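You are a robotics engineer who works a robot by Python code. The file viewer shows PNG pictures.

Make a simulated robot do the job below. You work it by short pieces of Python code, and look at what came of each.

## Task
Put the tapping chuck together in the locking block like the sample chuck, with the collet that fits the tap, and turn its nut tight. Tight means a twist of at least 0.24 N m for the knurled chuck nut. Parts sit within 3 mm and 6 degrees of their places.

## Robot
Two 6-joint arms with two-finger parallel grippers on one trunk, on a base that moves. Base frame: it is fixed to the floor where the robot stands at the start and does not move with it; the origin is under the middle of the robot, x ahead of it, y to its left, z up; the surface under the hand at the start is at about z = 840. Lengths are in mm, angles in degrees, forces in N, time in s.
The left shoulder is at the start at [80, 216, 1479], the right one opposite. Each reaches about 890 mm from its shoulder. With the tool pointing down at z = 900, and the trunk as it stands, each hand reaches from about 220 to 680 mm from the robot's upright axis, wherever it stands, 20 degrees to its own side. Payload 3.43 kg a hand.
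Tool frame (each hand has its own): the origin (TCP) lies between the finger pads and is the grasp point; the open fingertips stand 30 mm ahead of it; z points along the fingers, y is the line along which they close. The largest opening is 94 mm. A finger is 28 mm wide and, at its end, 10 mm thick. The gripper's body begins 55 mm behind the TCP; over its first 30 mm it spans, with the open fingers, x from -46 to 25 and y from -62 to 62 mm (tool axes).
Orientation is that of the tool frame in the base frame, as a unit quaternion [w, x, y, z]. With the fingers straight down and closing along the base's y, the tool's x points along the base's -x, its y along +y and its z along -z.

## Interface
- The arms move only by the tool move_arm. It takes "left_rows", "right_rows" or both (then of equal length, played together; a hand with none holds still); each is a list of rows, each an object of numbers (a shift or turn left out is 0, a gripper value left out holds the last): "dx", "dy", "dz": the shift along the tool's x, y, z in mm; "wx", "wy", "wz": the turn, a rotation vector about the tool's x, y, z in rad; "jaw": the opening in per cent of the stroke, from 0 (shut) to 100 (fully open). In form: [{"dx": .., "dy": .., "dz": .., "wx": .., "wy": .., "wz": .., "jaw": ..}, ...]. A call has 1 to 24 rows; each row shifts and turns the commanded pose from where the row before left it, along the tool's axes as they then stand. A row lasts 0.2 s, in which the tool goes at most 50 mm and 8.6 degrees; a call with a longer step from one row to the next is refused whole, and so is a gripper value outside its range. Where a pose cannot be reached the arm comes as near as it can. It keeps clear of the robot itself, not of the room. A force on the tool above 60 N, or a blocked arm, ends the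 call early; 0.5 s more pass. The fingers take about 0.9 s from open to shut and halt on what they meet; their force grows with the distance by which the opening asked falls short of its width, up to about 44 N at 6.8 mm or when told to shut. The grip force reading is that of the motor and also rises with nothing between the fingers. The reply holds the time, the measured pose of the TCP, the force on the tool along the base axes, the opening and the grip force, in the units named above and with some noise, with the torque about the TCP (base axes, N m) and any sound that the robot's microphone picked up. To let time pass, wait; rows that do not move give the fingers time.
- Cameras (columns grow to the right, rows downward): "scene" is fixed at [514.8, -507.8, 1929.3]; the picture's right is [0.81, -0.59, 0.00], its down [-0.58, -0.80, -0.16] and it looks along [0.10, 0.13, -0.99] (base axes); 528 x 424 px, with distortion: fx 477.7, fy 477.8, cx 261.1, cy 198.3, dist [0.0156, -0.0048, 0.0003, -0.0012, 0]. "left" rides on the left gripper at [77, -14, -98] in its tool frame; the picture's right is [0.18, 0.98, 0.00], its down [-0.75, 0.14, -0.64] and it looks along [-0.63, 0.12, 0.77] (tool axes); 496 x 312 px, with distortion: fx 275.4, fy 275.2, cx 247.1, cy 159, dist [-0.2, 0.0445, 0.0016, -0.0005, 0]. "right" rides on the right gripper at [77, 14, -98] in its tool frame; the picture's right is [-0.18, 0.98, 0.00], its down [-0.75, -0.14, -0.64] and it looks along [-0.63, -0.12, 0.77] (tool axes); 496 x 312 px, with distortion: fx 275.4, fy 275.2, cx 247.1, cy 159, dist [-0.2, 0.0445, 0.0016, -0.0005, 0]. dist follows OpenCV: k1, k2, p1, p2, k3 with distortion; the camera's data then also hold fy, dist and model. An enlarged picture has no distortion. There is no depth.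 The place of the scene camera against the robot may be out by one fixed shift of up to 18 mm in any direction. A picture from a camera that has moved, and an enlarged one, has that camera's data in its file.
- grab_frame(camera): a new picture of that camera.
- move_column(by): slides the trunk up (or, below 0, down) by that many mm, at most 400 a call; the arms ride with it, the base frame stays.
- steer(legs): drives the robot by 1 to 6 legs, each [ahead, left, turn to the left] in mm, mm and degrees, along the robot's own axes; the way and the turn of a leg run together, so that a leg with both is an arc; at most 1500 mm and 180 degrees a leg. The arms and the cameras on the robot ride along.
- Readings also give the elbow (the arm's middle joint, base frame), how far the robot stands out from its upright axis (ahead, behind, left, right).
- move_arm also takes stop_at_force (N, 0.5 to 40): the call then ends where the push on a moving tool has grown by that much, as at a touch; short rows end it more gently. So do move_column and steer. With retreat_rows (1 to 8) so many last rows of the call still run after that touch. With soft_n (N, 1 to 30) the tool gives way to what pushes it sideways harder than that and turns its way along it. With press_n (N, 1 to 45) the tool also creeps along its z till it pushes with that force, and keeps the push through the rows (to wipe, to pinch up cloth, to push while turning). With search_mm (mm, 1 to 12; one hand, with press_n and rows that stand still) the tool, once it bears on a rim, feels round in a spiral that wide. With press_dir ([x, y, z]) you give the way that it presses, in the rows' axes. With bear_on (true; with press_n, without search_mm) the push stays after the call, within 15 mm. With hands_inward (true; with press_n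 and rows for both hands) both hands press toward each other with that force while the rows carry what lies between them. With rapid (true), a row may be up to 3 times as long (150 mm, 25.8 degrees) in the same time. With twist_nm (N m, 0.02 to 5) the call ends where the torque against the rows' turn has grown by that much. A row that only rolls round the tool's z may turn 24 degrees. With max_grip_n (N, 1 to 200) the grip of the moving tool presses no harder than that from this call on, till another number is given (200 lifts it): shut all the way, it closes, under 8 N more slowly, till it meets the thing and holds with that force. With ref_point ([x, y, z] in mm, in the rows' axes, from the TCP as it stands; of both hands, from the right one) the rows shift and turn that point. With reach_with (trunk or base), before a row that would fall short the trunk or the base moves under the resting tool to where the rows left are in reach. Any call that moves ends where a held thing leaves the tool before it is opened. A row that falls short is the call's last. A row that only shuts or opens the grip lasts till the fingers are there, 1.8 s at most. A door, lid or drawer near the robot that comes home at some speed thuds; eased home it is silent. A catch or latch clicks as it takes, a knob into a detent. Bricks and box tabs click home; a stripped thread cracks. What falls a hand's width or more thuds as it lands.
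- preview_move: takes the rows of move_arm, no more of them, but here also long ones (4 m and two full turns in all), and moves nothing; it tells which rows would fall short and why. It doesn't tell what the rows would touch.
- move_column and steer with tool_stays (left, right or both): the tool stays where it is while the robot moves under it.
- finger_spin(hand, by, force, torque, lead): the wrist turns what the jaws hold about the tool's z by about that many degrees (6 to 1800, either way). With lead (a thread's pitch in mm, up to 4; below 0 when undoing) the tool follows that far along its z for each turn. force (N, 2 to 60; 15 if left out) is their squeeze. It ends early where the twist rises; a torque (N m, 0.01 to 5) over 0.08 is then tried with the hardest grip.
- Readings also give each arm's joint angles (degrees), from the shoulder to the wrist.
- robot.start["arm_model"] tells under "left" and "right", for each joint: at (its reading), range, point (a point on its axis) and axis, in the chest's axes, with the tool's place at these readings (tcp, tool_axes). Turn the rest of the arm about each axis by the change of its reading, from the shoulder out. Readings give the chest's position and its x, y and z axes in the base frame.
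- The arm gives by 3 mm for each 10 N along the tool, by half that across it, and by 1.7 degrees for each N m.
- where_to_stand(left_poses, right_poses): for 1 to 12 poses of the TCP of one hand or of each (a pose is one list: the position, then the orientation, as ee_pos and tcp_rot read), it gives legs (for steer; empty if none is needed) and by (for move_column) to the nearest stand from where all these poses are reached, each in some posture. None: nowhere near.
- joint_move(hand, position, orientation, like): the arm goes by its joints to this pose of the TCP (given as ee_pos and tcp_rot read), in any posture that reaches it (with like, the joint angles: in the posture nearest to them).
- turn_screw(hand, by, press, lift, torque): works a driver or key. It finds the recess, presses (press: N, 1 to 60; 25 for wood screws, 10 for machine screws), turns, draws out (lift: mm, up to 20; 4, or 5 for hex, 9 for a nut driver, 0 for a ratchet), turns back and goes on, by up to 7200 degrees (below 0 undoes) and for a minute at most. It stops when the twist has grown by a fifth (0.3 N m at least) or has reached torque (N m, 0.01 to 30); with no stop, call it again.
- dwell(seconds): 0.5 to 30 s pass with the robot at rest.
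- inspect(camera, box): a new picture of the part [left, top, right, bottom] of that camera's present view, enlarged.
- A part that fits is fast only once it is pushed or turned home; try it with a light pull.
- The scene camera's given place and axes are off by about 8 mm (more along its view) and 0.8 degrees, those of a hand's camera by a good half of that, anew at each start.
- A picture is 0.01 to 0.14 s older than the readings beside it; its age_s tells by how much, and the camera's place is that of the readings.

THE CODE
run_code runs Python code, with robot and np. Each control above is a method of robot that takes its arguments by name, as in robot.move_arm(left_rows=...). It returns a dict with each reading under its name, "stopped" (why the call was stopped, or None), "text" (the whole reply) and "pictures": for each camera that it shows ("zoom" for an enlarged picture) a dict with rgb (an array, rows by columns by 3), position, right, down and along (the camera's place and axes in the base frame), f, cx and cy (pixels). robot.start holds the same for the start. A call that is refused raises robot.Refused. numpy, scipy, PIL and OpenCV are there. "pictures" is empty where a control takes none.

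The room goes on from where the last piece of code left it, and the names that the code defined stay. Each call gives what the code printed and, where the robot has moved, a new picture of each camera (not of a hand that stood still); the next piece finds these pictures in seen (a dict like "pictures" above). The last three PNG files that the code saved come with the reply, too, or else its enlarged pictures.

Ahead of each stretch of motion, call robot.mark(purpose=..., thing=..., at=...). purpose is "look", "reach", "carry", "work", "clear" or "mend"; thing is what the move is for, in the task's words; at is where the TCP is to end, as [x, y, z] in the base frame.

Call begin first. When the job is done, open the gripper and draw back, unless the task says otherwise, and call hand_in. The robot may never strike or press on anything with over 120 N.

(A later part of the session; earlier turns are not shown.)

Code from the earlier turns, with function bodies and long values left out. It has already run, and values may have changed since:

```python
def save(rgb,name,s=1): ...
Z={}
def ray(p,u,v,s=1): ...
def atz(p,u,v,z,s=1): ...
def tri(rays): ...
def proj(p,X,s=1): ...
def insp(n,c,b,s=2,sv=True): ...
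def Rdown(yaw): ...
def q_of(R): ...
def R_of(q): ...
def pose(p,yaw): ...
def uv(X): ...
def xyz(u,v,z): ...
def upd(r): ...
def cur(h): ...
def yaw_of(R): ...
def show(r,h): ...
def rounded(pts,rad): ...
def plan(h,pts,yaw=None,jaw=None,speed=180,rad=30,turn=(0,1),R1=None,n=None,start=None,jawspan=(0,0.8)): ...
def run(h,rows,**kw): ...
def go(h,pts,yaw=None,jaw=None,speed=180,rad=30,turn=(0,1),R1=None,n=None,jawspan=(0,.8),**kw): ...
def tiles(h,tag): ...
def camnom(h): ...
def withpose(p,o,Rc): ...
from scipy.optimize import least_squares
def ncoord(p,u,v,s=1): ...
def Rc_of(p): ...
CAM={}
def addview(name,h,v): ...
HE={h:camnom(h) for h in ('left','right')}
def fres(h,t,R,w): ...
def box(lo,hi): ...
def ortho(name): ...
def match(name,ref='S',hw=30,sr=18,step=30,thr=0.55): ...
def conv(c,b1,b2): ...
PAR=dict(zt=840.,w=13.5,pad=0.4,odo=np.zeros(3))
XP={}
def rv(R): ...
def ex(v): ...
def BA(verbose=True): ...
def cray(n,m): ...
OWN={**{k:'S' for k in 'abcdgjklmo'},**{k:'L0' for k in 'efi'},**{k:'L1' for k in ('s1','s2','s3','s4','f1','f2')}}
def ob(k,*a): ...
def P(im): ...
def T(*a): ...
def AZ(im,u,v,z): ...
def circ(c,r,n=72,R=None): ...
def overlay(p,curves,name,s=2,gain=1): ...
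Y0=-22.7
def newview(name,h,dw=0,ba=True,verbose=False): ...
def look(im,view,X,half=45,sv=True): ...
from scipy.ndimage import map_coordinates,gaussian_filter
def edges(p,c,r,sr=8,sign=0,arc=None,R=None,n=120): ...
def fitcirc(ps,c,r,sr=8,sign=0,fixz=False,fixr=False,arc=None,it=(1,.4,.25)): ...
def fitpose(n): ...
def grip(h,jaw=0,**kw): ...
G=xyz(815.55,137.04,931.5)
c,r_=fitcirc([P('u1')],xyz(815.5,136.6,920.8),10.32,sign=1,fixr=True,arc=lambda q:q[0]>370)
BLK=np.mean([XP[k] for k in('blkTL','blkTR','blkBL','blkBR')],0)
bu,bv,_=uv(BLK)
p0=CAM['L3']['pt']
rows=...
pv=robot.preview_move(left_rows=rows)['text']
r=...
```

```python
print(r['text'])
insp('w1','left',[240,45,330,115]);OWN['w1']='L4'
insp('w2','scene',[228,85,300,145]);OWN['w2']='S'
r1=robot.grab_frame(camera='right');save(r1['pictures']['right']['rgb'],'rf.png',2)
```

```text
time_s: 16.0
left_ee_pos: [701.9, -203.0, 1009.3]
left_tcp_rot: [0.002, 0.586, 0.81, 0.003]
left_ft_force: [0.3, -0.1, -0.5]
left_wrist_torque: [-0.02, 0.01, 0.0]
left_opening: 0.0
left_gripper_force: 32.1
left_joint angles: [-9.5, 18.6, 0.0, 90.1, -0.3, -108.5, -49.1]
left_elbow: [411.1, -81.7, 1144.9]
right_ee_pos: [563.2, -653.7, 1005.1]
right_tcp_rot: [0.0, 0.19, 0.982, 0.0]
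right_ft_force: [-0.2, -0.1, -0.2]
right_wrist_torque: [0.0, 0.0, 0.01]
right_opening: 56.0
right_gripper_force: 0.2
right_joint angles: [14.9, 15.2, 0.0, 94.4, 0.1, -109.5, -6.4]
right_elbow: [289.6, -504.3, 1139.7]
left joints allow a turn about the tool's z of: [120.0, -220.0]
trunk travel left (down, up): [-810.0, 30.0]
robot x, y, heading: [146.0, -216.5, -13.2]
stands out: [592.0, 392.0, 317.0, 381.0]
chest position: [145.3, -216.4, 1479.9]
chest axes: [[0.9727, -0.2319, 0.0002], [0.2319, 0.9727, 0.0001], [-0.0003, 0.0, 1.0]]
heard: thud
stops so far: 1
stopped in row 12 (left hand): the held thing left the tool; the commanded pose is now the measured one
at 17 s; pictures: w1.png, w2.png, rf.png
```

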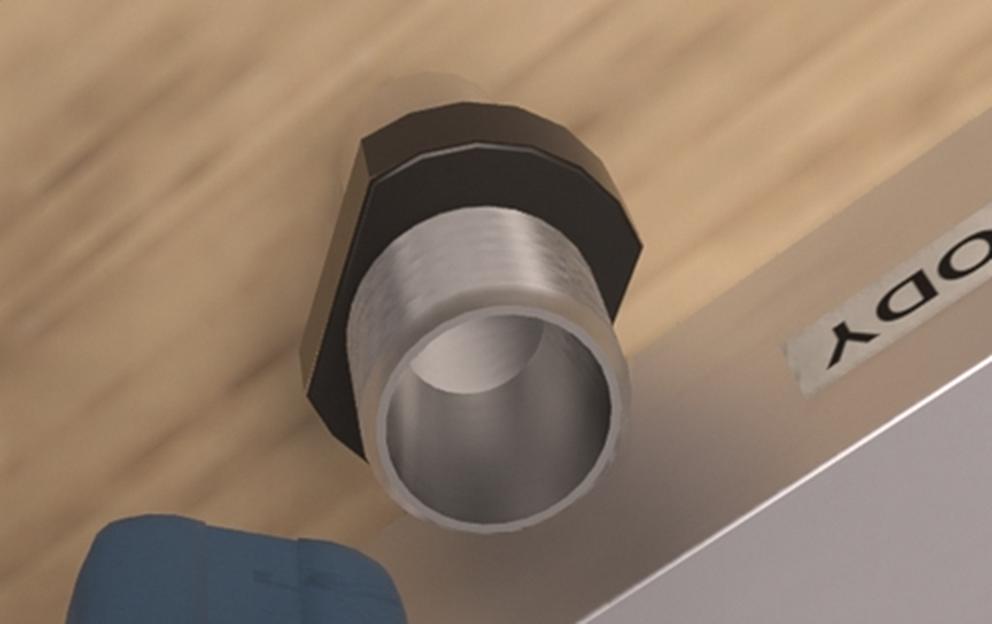

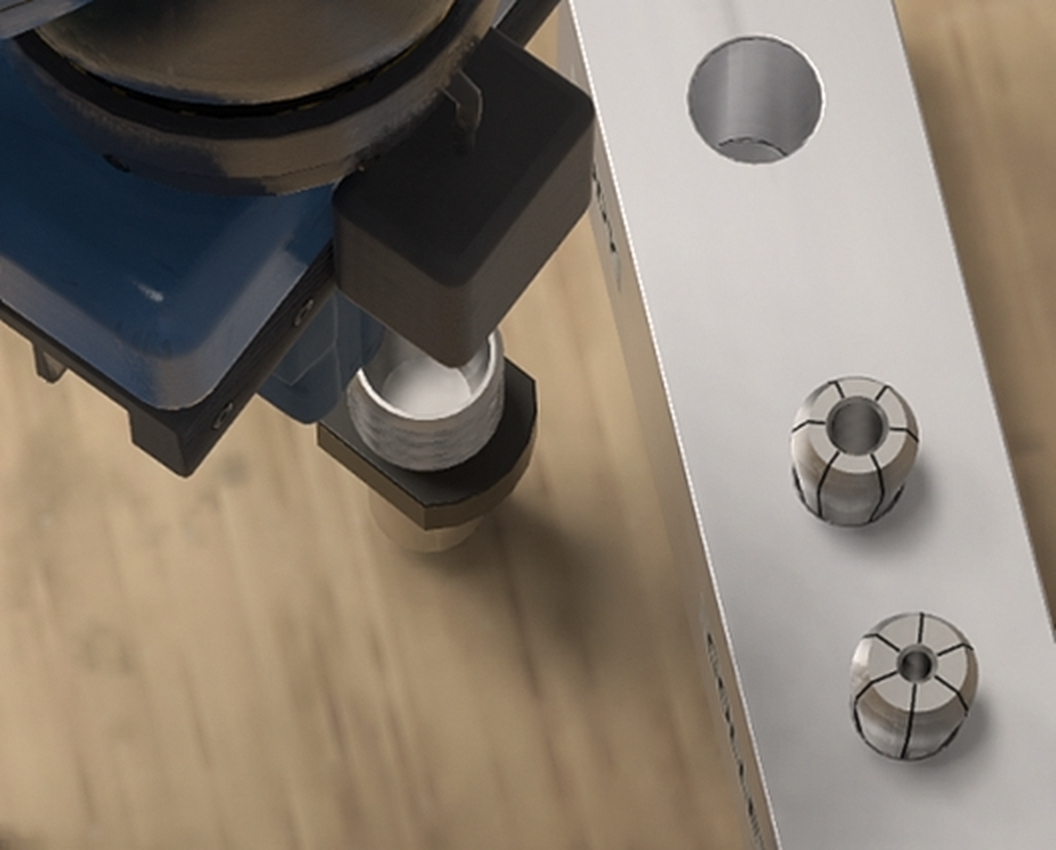

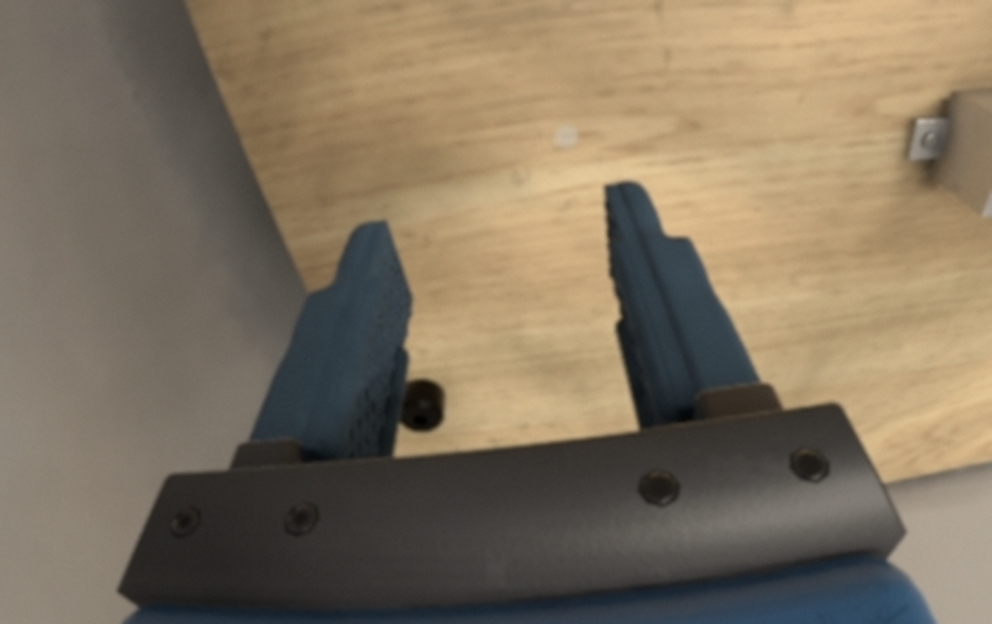

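```python
ob('blkBL',('v2',220,243));ob('blkBR',('v2',618,586));ob('blkTR',('v2',907,291))
BA(False)
print(T(('w1',307,393),('w2',425,506)),T(('w1',370,181),('w2',317,423)),T(('w1',301,351),('w2',425,529)),T(('w1',361,141),('w2',319,446)))
zf=T(('w1',307,393),('w2',425,506))[0][2]
c0=atz(P('w1'),498,419,zf+23,2)
c,r_=fitcirc([P('w1')],c0,10.32,sr=4,fixr=True,arc=lambda q:q[1]>430 or q[0]>520,sign=1)
c,r_=fitcirc([P('w1'),P('w2')],c,10.32,sr=3,fixr=True,sign=1)
zf=c[2]-22.8
A=[AZ('w1',*p,zf) for p in [(370,181),(307,393),(643,246),(613,320)]];print(A)
B=[AZ('w2',*p,zf) for p in [(317,423),(425,506)]]
for a,b in (A[:2],A[2:],B): print(np.degrees(np.arctan2(b[1]-a[1],b[0]-a[0])))
overlay(P('w1'),[circ(c,10.32),circ(c-[0,0,22.8],18),circ(np.r_[c[:2],PAR['zt']+1.5],10)],'w1o.png')
overlay(P('w2'),[circ(c,10.32),circ(c-[0,0,22.8],18),circ(np.r_[c[:2],PAR['zt']+1.5],10)],'w2o.png')
BC=c
hc,hr=fitcirc([P('v2'),P('v3'),P('e')],xyz(636.2,26.5,889),11,sr=4,sign=1)
print([AZ('v2',*p,898) for p in [(347,281),(508,60),(563,472),(731,285)]],[AZ('v2',*p,895) for p in [(369,288),(529,66),(562,460)]])
```

```text
sd left [0.44 0.22 0.68 0.77 0.86 1.19] right [0.54 0.27 0.83 1.04 1.12 1.36] zt 0.7783829290082496
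(array([747.99,  80.57, 889.21]), [0.04, 0.04]) (array([734.23,  98.08, 889.05]), [0.17, 0.17]) (array([747.98,  80.36, 878.68]), [0.14, 0.14]) (array([734.28,  98.03, 877.99]), [0.1, 0.1])
circle [751.71  98.06 912.71] r 10.32 n [87] med px 0.03
circle [751.97  97.96 912.18] r 10.32 n [101, 56] med px 0.25
[array([734.28,  98.21, 889.38]), array([747.95,  80.62, 889.38]), array([756.18, 115.33, 889.38]), array([760.84, 109.07, 889.38])]
-52.11800049142441
-53.3310365911559
-51.3813146376233
circle [636.15  26.49 890.21] r 10.51 n [116, 79, 120] med px 0.44
[array([619.8 ,   6.11, 898.  ]), array([619.37,  45.19, 898.  ]), array([652.58,   6.31, 898.  ]), array([652.28,  45.83, 898.  ])] [array([621.53,   5.79, 895.  ]), array([620.75,  45.41, 895.  ]), array([651.35,   5.91, 895.  ])]
at 17 s; pictures: w1o.png, w2o.png
```

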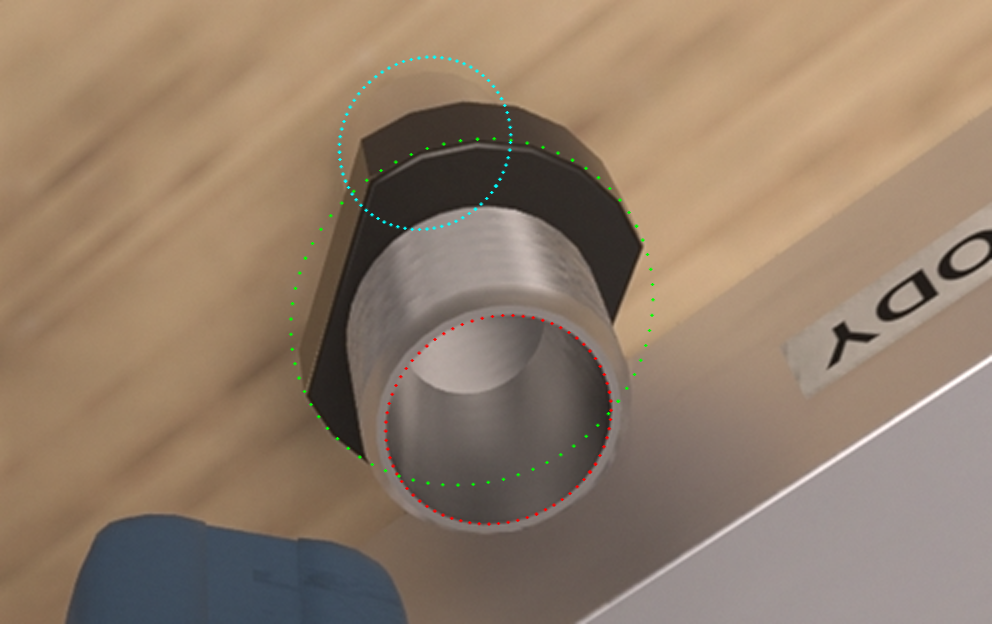

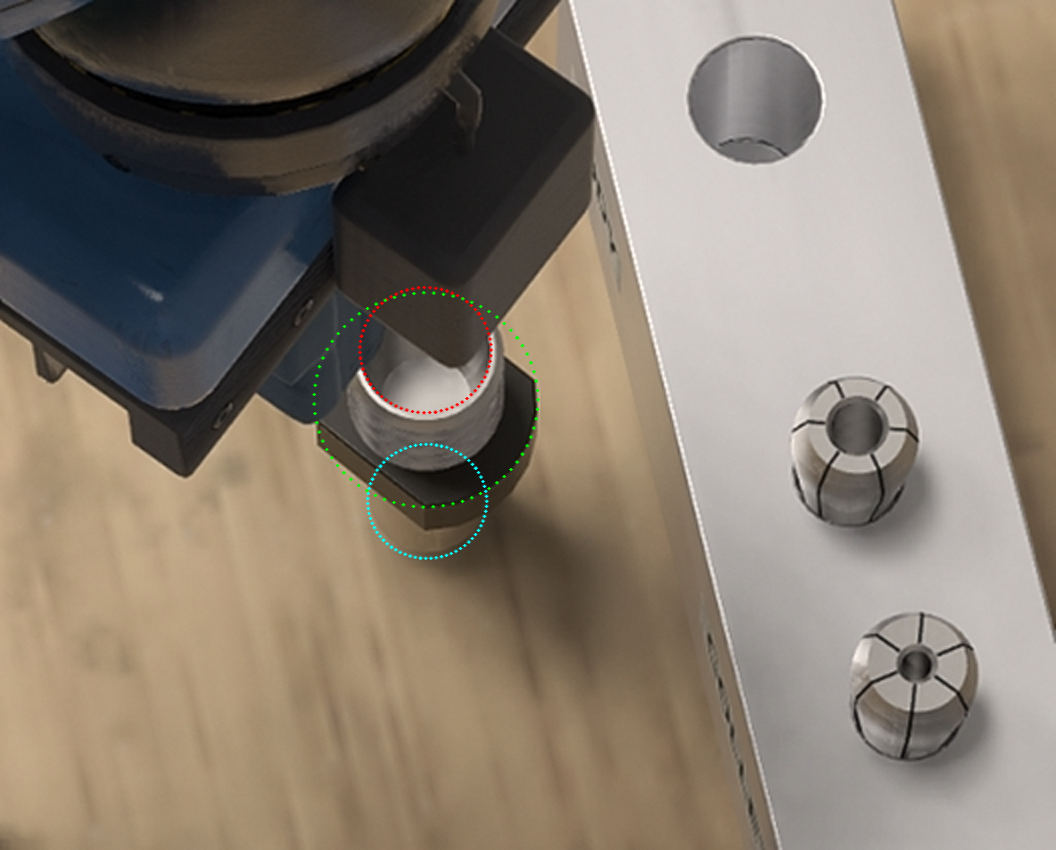

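```python
G=xyz(751.9,98.0,921.8)
robot.mark(purpose='mend',thing='chuck body',at=G.tolist())
r=run('left',plan('left',[xyz(751.9,98.0,975),G],yaw=Y0-52.2,jaw=38,speed=80,rad=22,n=10,start=fitpose('L4')))
if not r['stopped']:
    newview('L5','left')
    look('u2','L5',BC-[0,0,6],60)
    c,r_=fitcirc([P('u2')],BC,10.32,sign=1,fixr=True,arc=lambda q:q[0]>370)
    e=CAM['L5']['Rt'].T@(c-CAM['L5']['pt']);print('in tool',e)
    if np.hypot(e[0],e[1])<1.5:
        r=grip('left');print(r.get('left_mean force'))
        look('u3','L5',BC-[0,0,6],60)
```

```text
t 19.0 stopped None | pos [ 733.  -200.2  920.6] uv [753.48  98.18 920.6 ] yaw -75.05 zaxis [-0.18  0.14] | F [0.0, -0.1, 0.9] T [0.0, 0.03, 0.02] open 38.2 gf 0.1 q [-7.6, 22.7, 0.0, 68.2, -0.1, -91.1, -54.0] chest [145.6, -216.1, 1478.5]
L5 cam in tool [ 75.76 -15.7  -99.22] [ 75.76 -15.7  -99.22]
L5 25 [ 0.14 -1.3   0.93] [0.24 0.95 0.03]
sd left [0.4  0.21 0.63 0.75 0.84 1.15] right [0.5  0.27 0.77 1.04 1.12 1.35] zt 0.6841888055118595
L5 tcp meas [753.24  97.54 921.03] fit [753.1   97.82 921.18] yaw -52.33 tilt uv [-0.23  0.13]
circle [749.19  99.56 916.44] r 10.32 n [63] med px 0.47
in tool [ 3.74 -2.02  4.76]
at 19 s; pictures: scene, left, u2.png
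```

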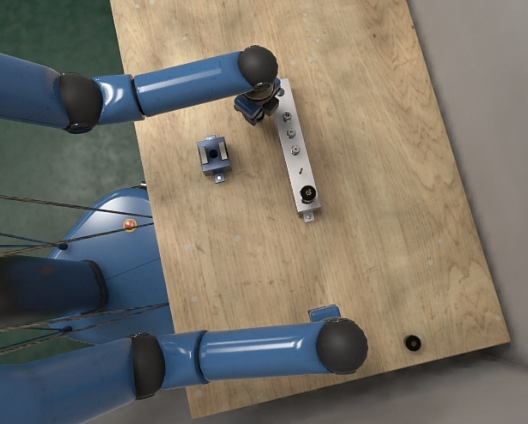

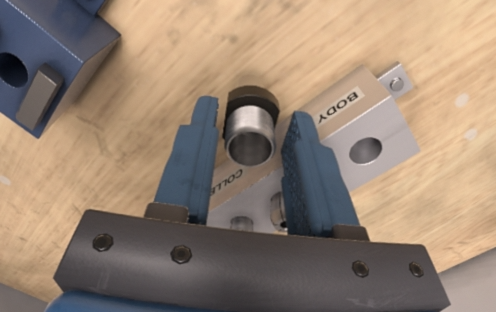

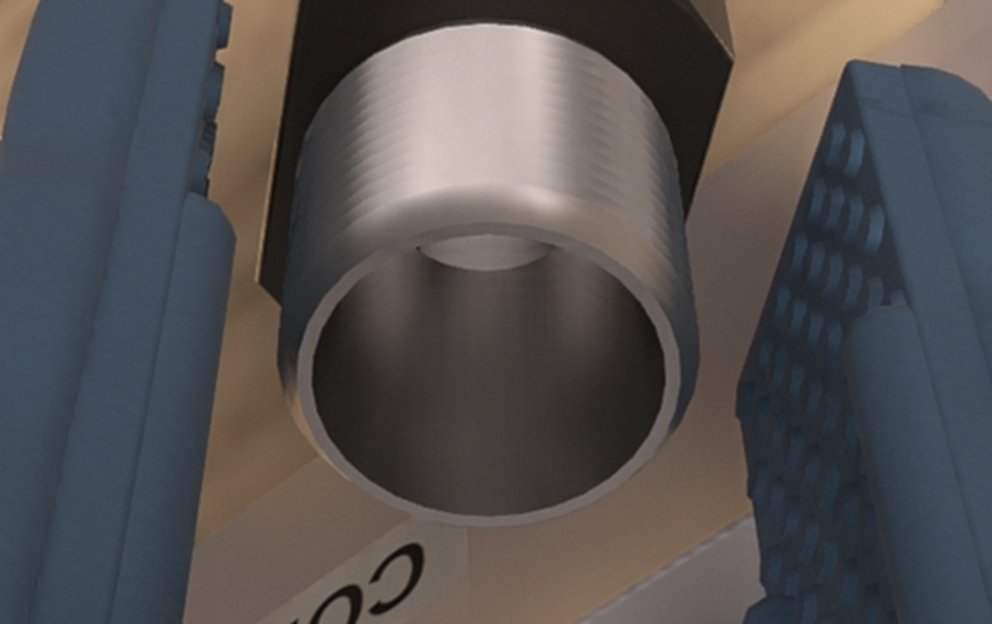

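```python
c,r_=fitcirc([P('u2')],BC,10.32,sr=3.5,sign=1,fixr=True)
e=CAM['L5']['Rt'].T@(c-CAM['L5']['pt']);print('in tool',e)
if np.hypot(e[0],e[1])<2:
    r=upd(robot.move_arm(left_rows=[{'dx':float(e[0]),'dy':float(e[1]),'jaw':30},{'jaw':0}]));show(r,'left')
    look('u3','L5',BC-[0,0,12],70)
```

```text
circle [750.71  98.93 914.18] r 10.32 n [38] med px 0.30
in tool [ 2.31 -1.2   7.01]
at 19 s; pictures: none, as the robot has not moved
```

```python
pp=np.array([atz(P('u2'),*p,912.3,2) for p in [(312,370),(667,375),(490,515),(490,235),(360,470),(620,470)]])
s=least_squares(lambda x:np.linalg.norm(pp[:,:2]-x[:2],axis=1)-x[2],np.r_[pp[:,:2].mean(0),10]);print(uv(np.r_[s.x[:2],912.3]),s.x[2],s.fun)
c,r_=fitcirc([P('u2')],np.r_[s.x[:2],912.3],10.32,sr=3,sign=1,fixr=True)
e=CAM['L5']['Rt'].T@(c-CAM['L5']['pt']);print('in tool',e)
print([AZ('u2',*p,889.4) for p in [(258,283),(734,60),(299,0)]])
overlay(P('u2'),[circ(BC,10.32),circ(c,10.32)],'u2o.png')
look('u4','L5',xyz(815.6,137,886),50)
overlay(P('u4'),[circ(xyz(815.7,136.9,886),10.6),XP['rackTL'][None]],'u4o.png')
```

```text
[752.1   97.43 912.3 ] 10.338905450143056 [ 0.06  0.01 -0.02 -0.04 -0.04  0.03]
circle [751.99  97.39 912.41] r 10.32 n [104] med px 0.02
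in tool [ 0.3  -1.12  8.77]
[array([748.33,  79.63, 889.4 ]), array([756.34, 114.73, 889.4 ]), array([734.75,  96.94, 889.4 ])]
at 19 s; pictures: u2o.png, u4.png, u4o.png
```

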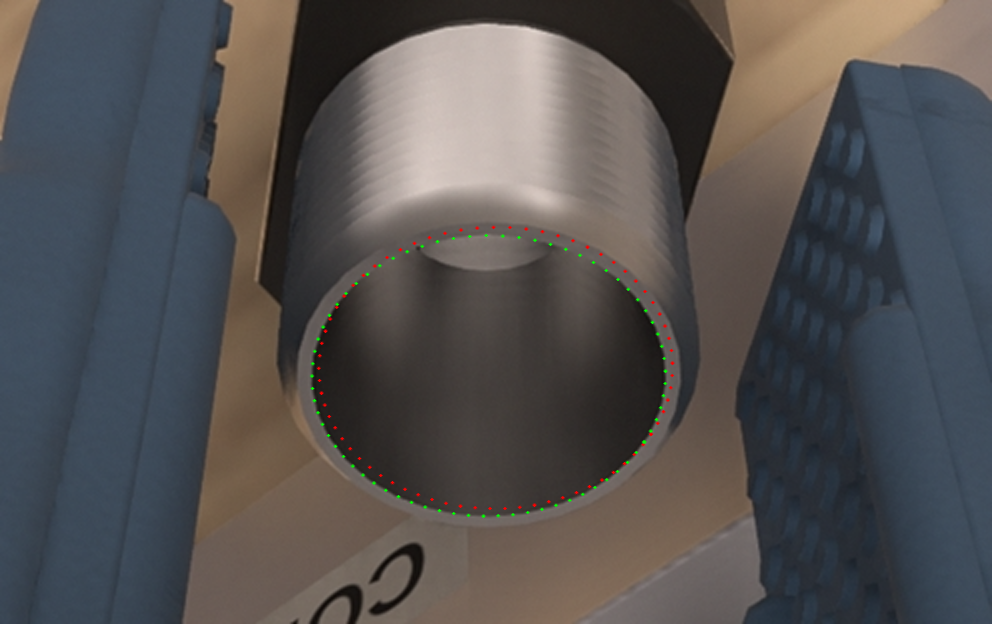

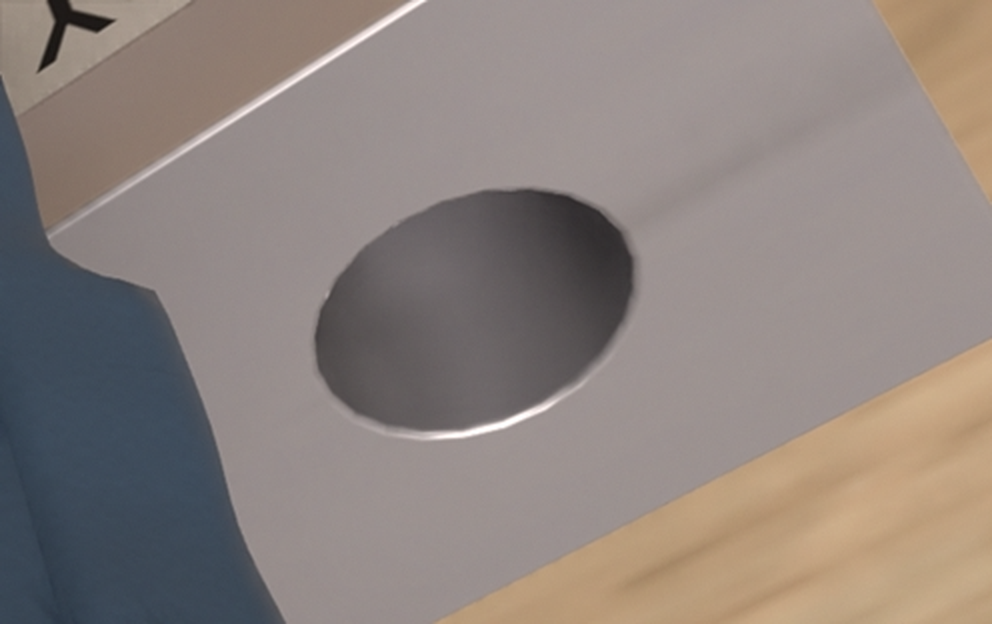

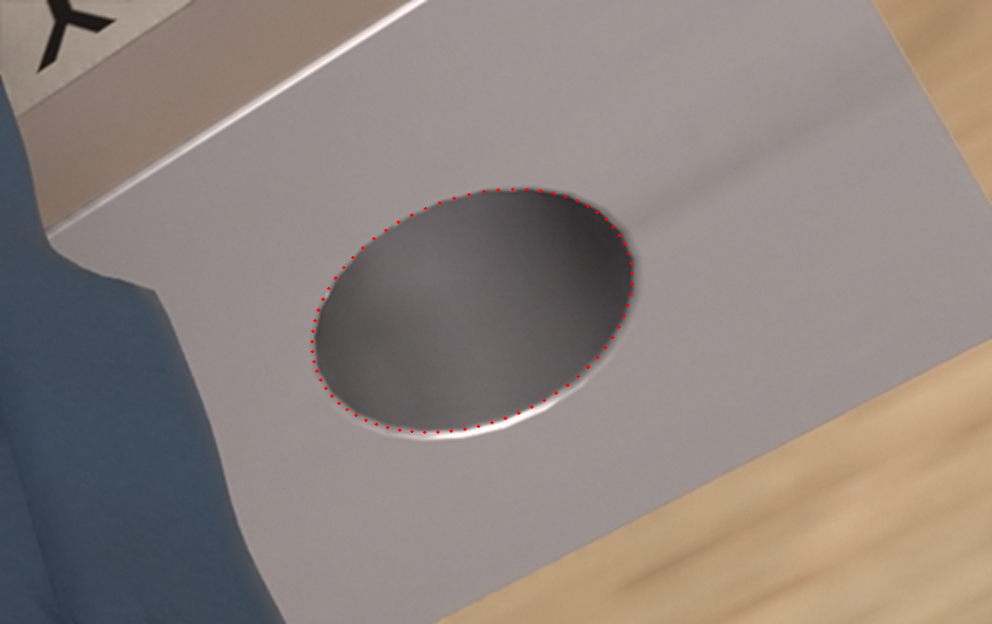

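```python
def TP(im,h='left'): return withpose(Z[im],np.diag([-1.,1,-1])@HE[h][0],np.diag([-1.,1,-1])@HE[h][1])   # camera in an upright tool frame (x,z flipped)
FL=np.diag([-1.,1,-1])
def intool(im,c0,r0,h='left',**kw):
    c,rr=fitcirc([TP(im,h)],FL@np.array(c0,float),r0,**kw);print('  in tool',FL@c);return FL@c
def lookt(im,h,X,half=45,sv=True):
    q=proj(withpose(robot.start['pictures'][h],*HE[h]),X)[0];hy=half*312/496
    x=np.clip(q[0],half,496-half);y=np.clip(q[1],hy,312-hy)
    insp(im,h,[x-half,y-hy,x+half,y+hy],sv=sv)
r=upd(robot.move_arm(left_rows=[{'dx':0.3,'dy':-1.1,'jaw':30},{'jaw':0}]));show(r,'left')
lookt('u3','left',[0,0,20],75)
e0=intool('u3',[0,0,8.7],10.32,sr=4,sign=1,fixr=True,arc=lambda q:q[0]>400)
if not r['stopped'] and 21<r['left_opening']<26:
    r=run('left',[{'dz':-2.},{'dz':-4.},{'dz':-4.},{'dz':-2.}])
    lookt('u5','left',[0,0,20],75)
    e1=intool('u5',e0,10.32,sr=4,sign=1,fixr=True,arc=lambda q:q[0]>400)
    r=upd(robot.dwell(seconds=0.5));show(r,'left');print(r.get('left_mean force'))
    lookt('u6','left',[0,0,20],75)
    e2=intool('u6',e1,10.32,sr=4,sign=1,fixr=True,arc=lambda q:q[0]>400)
```

```text
t 19.7 stopped None | pos [ 732.3 -200.5  923.8] uv [752.95  97.63 923.8 ] yaw -75.05 zaxis [-0.18  0.14] | F [0.7, -0.6, 2.7] T [0.01, 0.02, 0.01] open 24.0 gf 43.6 q [-7.7, 22.4, 0.0, 68.8, -0.1, -91.4, -54.0] chest [145.1, -216.0, 1478.6]
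circle [  0.49   0.23 -10.02] r 10.32 n [75] med px 0.03
  in tool [-0.54  0.02 10.02]
t 20.8 stopped None | pos [ 731.4 -199.5  933.4] uv [751.73  98.21 933.4 ] yaw -75.05 zaxis [-0.18  0.14] | F [-0.3, 0.1, -2.2] T [0.0, -0.01, 0.01] open 24.0 gf 43.7 q [-7.5, 22.3, 0.0, 70.9, -0.1, -93.4, -54.1] chest [146.0, -216.0, 1478.5]
circle [  0.52   0.21 -10.04] r 10.32 n [74] med px 0.01
  in tool [-0.56 -0.   10.04]
t 21.3 stopped None | pos [ 731.5 -199.7  933.2] uv [751.9   98.06 933.2 ] yaw -75.05 zaxis [-0.18  0.14] | F [0.1, -0.6, -1.0] T [-0.01, -0.01, -0.01] open 24.0 gf 44.0 q [-7.6, 22.4, 0.0, 70.9, -0.1, -93.4, -54.1] chest [145.9, -216.1, 1478.5]
[0.45, -0.11, -2.19]
circle [ 0.49  0.18 -9.99] r 10.32 n [75] med px 0.01
  in tool [-0.52 -0.02  9.99]
at 21 s; pictures: scene, left, u3.png, u5.png, u6.png
```

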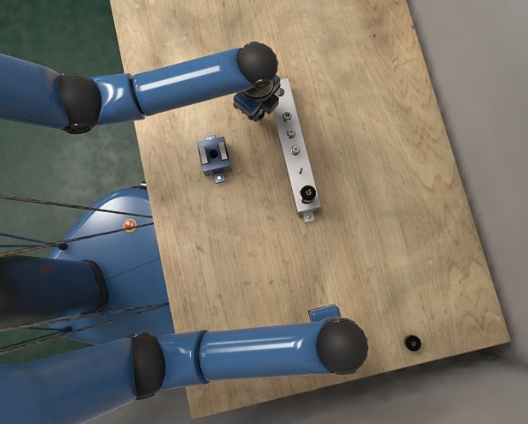

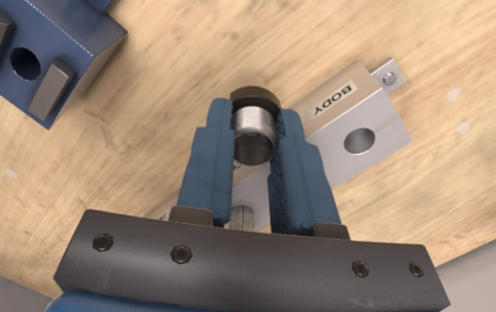

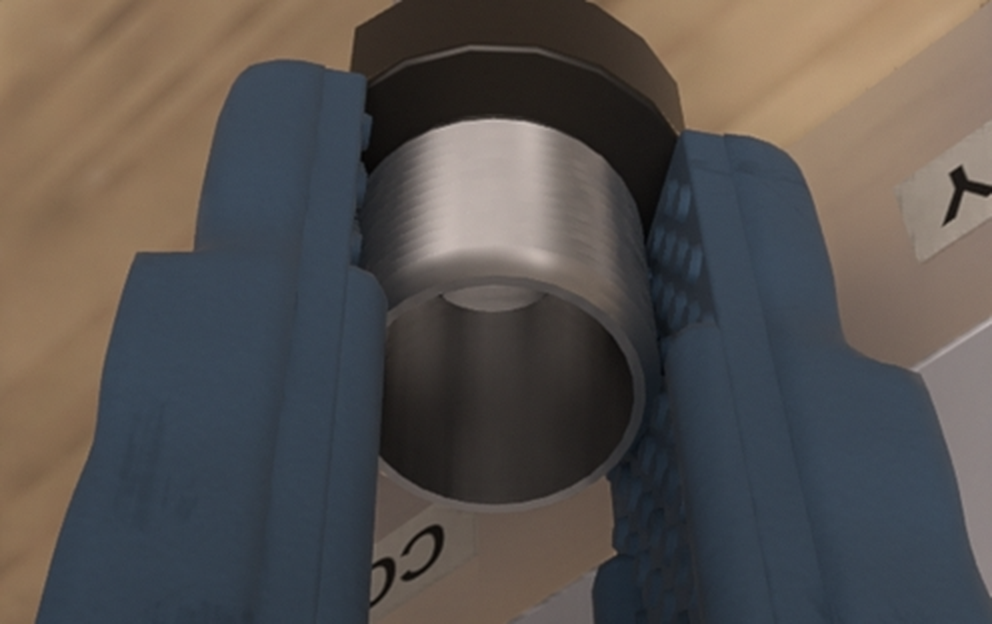

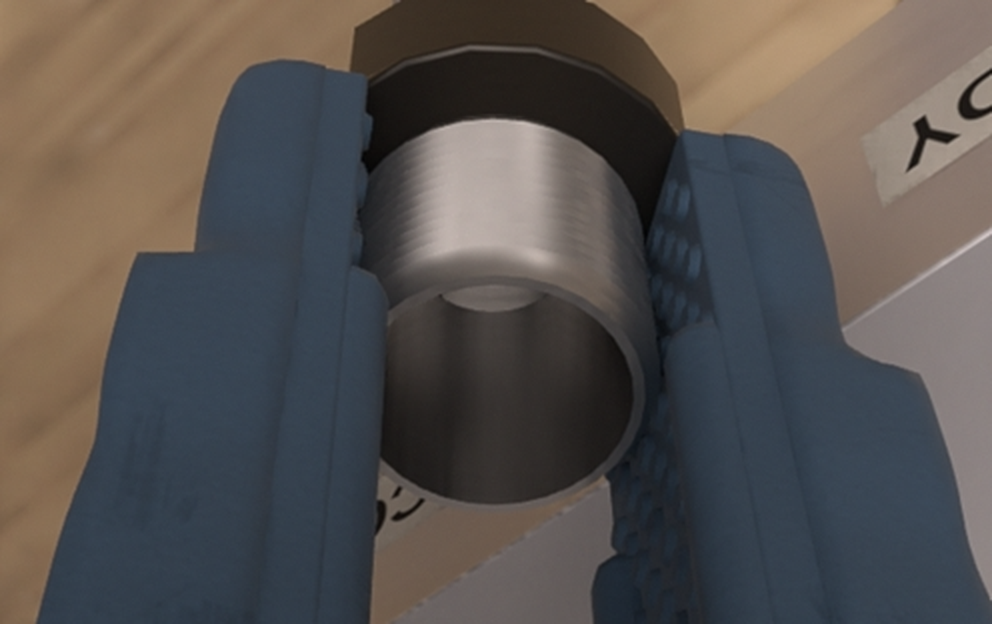

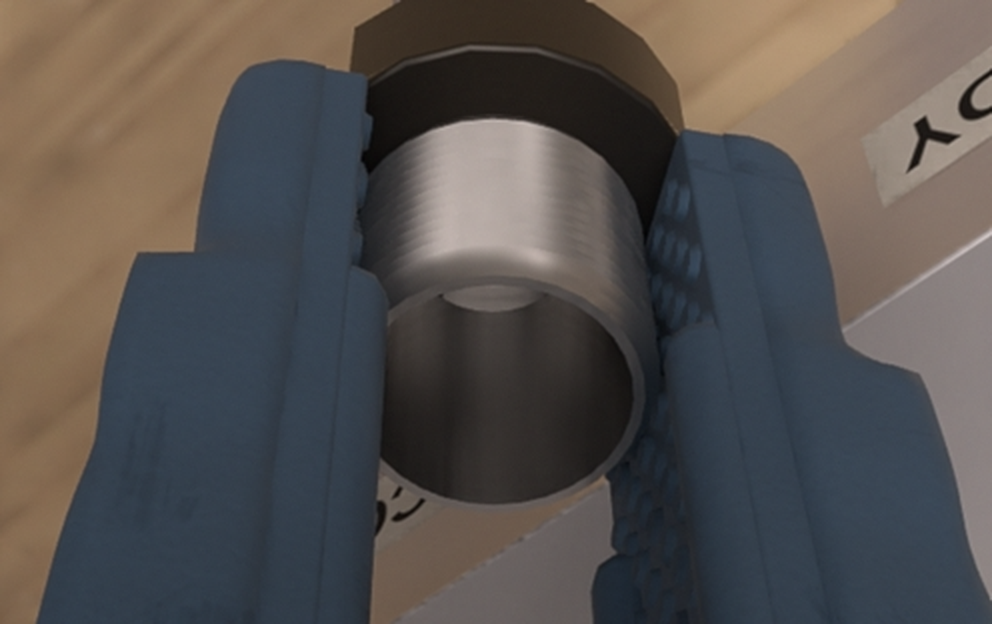

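```python
bu,bv=636.2,26.5
robot.mark(purpose='carry',thing='chuck body',at=xyz(bu,bv+.5,933.6).tolist())
rows=plan('left',[xyz(730,85,998),xyz(bu,bv+.5,998),xyz(bu,bv+.5,981)],yaw=Y0-89.7,speed=90,rad=[35,14],turn=(0.1,0.9))
pv=robot.preview_move(left_rows=rows)['text'];print(len(rows),pv)
if 'every row' in pv and len(rows)<=24:
    r=run('left',rows)
    newview('L6','left')
    lookt('u7','left',[0,0,20],75)
    e2=intool('u7',e1,10.32,sr=3,sign=1,fixr=True,arc=lambda q:q[0]>400)
    look('v4','L6',xyz(bu,bv,895),85)
    look('v5','S',xyz(bu,bv,915),35)
```

```text
15 every row is in reach
t 24.7 stopped None | pos [ 598.  -221.4  980.7] uv [637.12  26.52 980.7 ] yaw -112.18 zaxis [ 0.22 -0.13] | F [-0.9, 0.5, -2.1] T [0.0, 0.01, -0.01] open 24.0 gf 44.3 q [-18.1, 4.4, 0.0, 104.1, 0.0, -108.3, -80.6] chest [145.7, -216.0, 1478.5]
L6 cam in tool [ 74.87 -14.44 -98.71] [ 74.87 -14.44 -98.71]
L6 37 [-1.54 -2.12  0.95] [0.22 0.78 0.02]
sd left [0.33 0.2  0.55 0.75 0.8  1.13] right [0.45 0.27 0.69 1.04 1.12 1.35] zt 0.607540759504551
L6 tcp meas [637.1   25.72 980.86] fit [636.69  25.64 981.15] yaw -89.46 tilt uv [0.23 0.03]
circle [  0.59   0.2  -10.2 ] r 10.32 n [80] med px 0.02
  in tool [-0.62 -0.05 10.2 ]
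at 25 s; pictures: scene, left, u7.png, v4.png, v5.png
```

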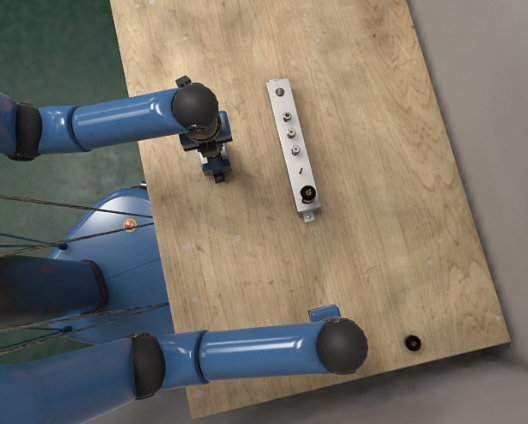

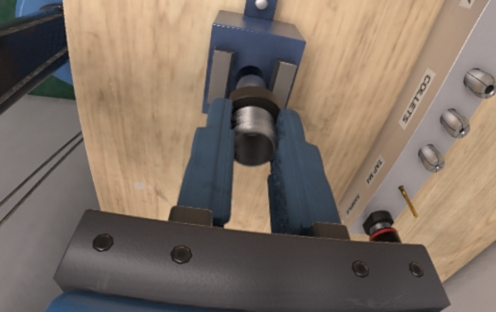

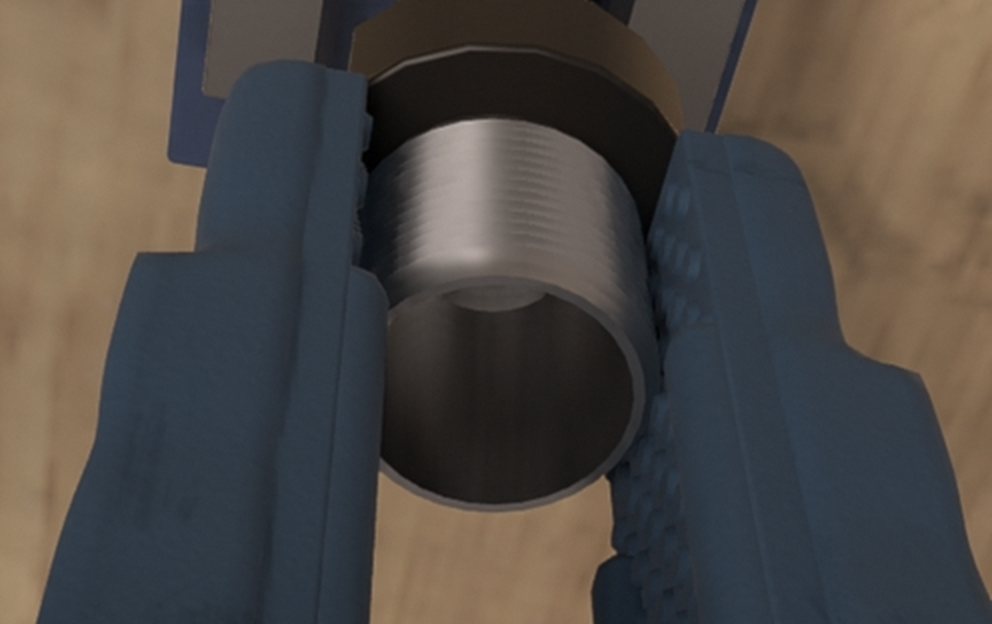

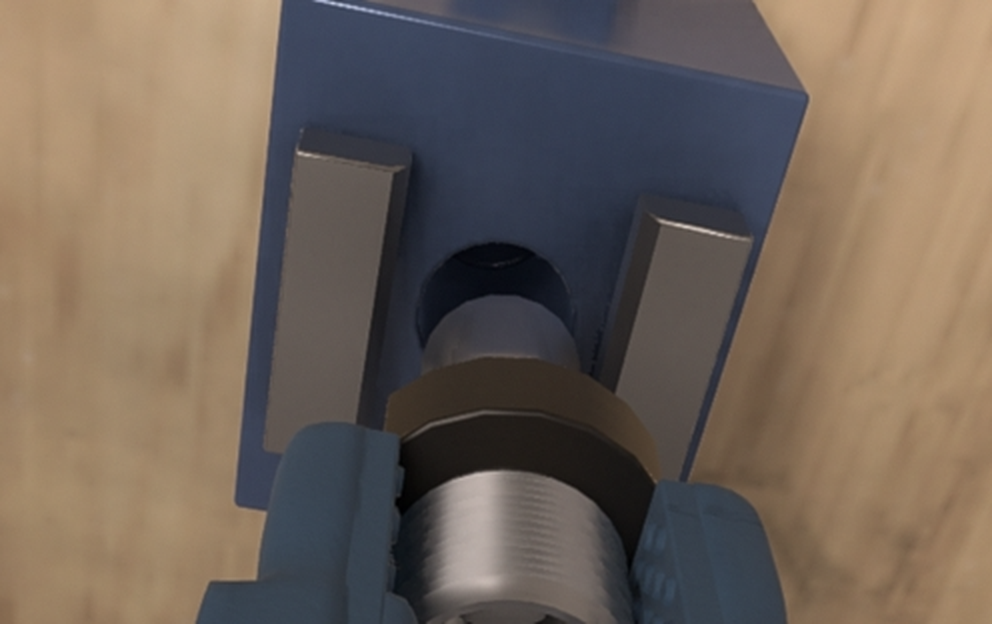

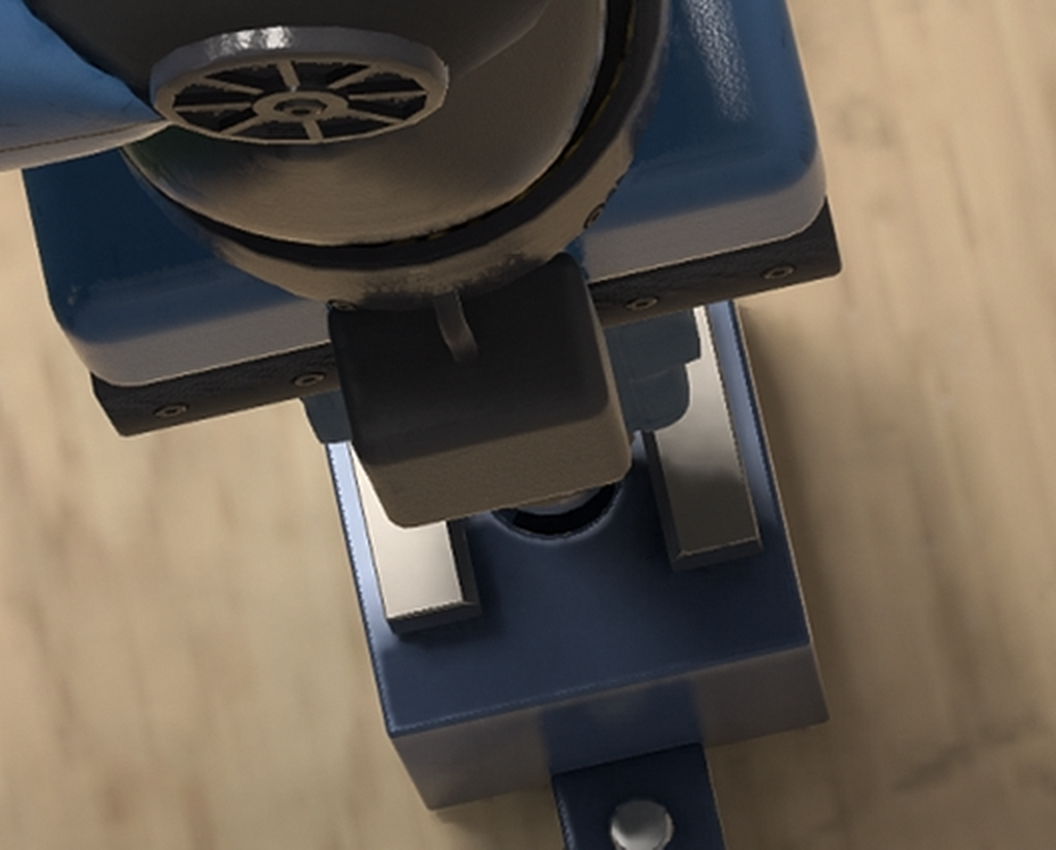

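```python
OWN['u7']='L6'
ob('blkTR',('v4',807,95));ob('blkBL',('v4',235,503))
look('v6','L6',XP['colM'],40);look('v7','L6',xyz(817,-80,915),70)
BA(False)
print({k:uv(v) for k,v in XP.items()})
BLK=np.mean([XP[k] for k in('blkTL','blkTR','blkBL','blkBR')],0);print('blk',uv(BLK))
J=np.array([AZ('v4',*p,BLK[2]+9) for p in [(297,151),(393,172),(661,221),(751,238),(264,448)]]);print(J,J[:4].mean(0))
pt,Rt=fitpose('L6');print(uv(pt))
def W_(n,X): return CAM[n]['pt']+CAM[n]['Rt']@np.array(X,float)
print('shank',uv(W_('L6',[-.6,0,81])))
print('flange corners',[Rt.T@(atz(P('u7'),*p,pt[2]-z,2)-pt) for p,z in [((355,27),44.2),((679,82),44.2),((681,131),33.2)]])
overlay(P('v4'),[circ(BLK,10.9),circ(W_('L6',[-.6,0,80.5]),10)],'v4o.png',gain=1.6)
```

```text
sd left [0.33 0.2  0.54 0.74 0.78 1.12] right [0.45 0.27 0.69 1.04 1.12 1.35] zt 0.6052669860879293
{'blkTL': array([604.92,  60.51, 889.08]), 'blkTR': array([667.89,  60.92, 889.21]), 'blkBL': array([604.86,  -8.59, 888.99]), 'blkBR': array([668.12,  -8.14, 889.57]), 'colS': array([816.55,  -8.05, 908.3 ]), 'colM': array([816.37,  31.92, 908.22]), 'taphole': array([816.73, -58.07, 886.08]), 'rackTL': array([790.21, 166.18, 885.91]), 'rackBR': array([ 843.06, -142.39,  885.53]), 'samplehole': array([ 817.21, -113.03,  932.2 ])}
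blk [636.45  26.17 889.21]
[[608.66  45.53 898.21]
 [620.11  45.3  898.21]
 [652.87  45.78 898.21]
 [664.21  45.88 898.21]
 [608.73   6.08 898.21]] [636.46  45.62 898.21]
[636.68  25.82 981.2 ]
shank [636.99  25.23 900.2 ]
flange corners [array([ 10.52, -13.87,  44.15]), array([10.51, 14.42, 44.25]), array([11.71, 13.22, 33.25])]
at 25 s; pictures: v6.png, v7.png, v4o.png
```

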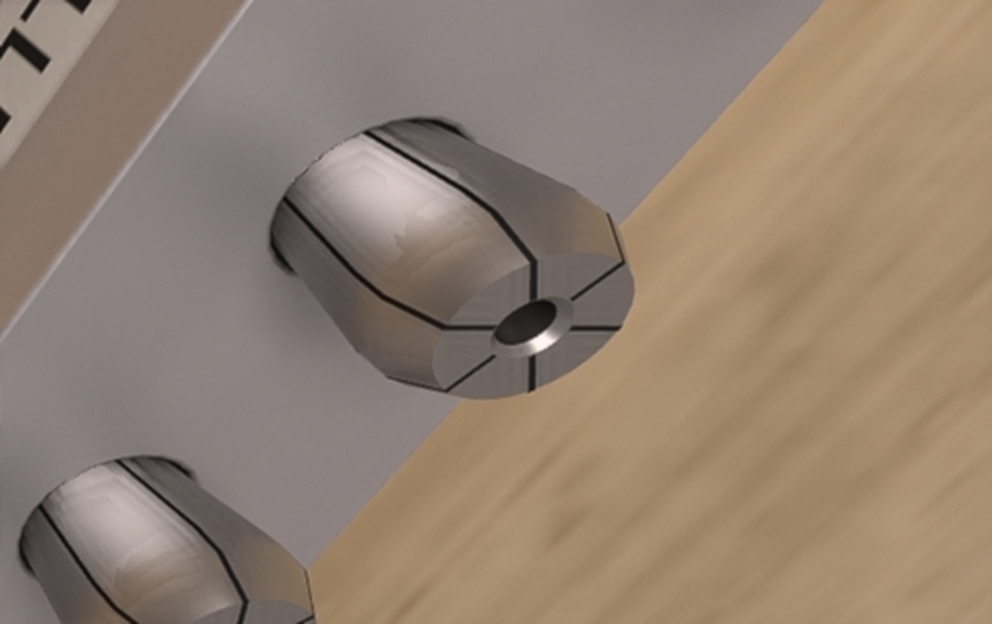

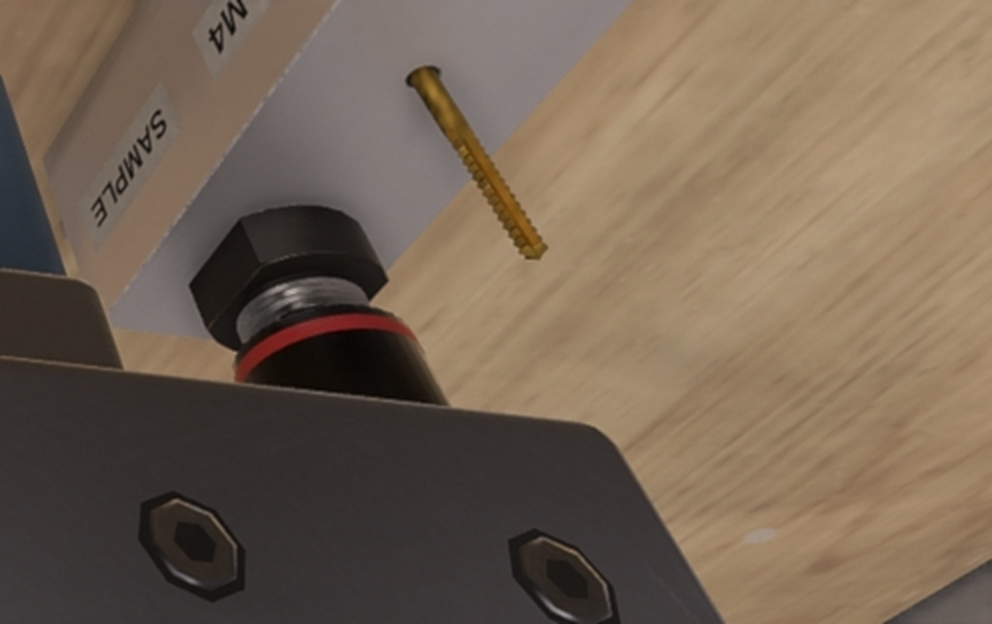

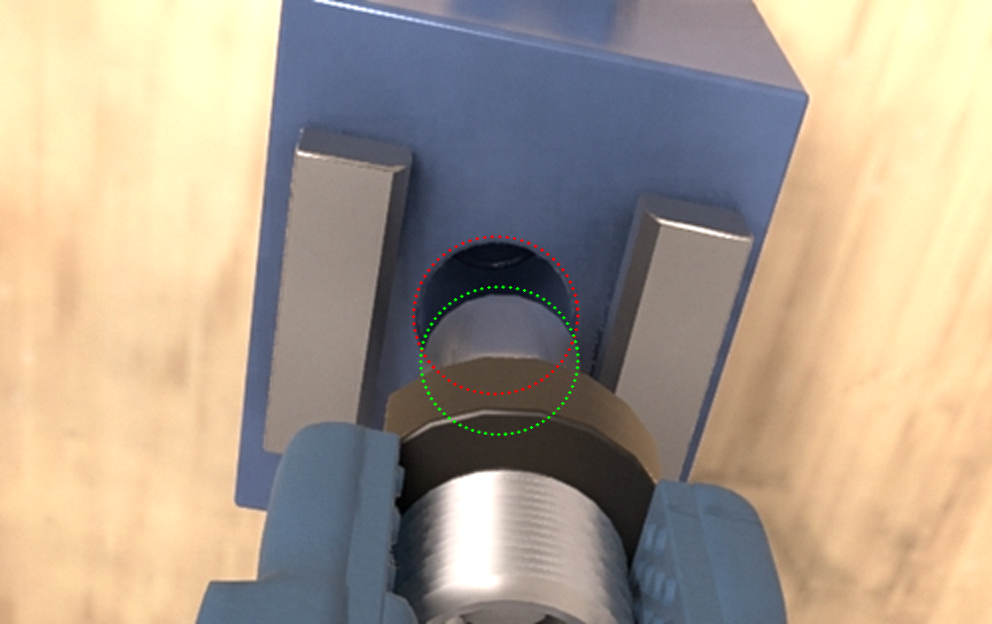

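```python
ob('colM',('v6',533,327));ob('taphole',('v7',423,77))
G=xyz(636.3,26.6,931.5)
rows=plan('left',[xyz(636.3,26.6,974),G],yaw=Y0-89.7,speed=25,rad=2,start=fitpose('L6'))
print(len(rows))
r=run('left',rows,stop_at_force=9)
lookt('u8','left',[0,0,35],95)
e2=intool('u8',e1,10.32,sr=3,sign=1,fixr=True,arc=lambda q:q[0]>420)
look('v5','S',xyz(bu,bv,905),35)
```

```text
15
t 27.9 stopped None | pos [ 597.1 -220.7  933.9] uv [636.02  26.82 933.9 ] yaw -112.59 zaxis [0. 0.] | F [2.1, 1.1, 4.7] T [-0.04, 0.05, -0.02] open 24.0 gf 43.9 q [-17.8, 3.5, 0.0, 96.8, 0.0, -100.3, -81.4] chest [145.4, -215.8, 1478.7]
circle [  0.71   0.27 -10.32] r 10.32 n [77] med px 0.02
  in tool [-0.77 -0.02 10.32]
at 28 s; pictures: scene, left, u8.png, v5.png
```

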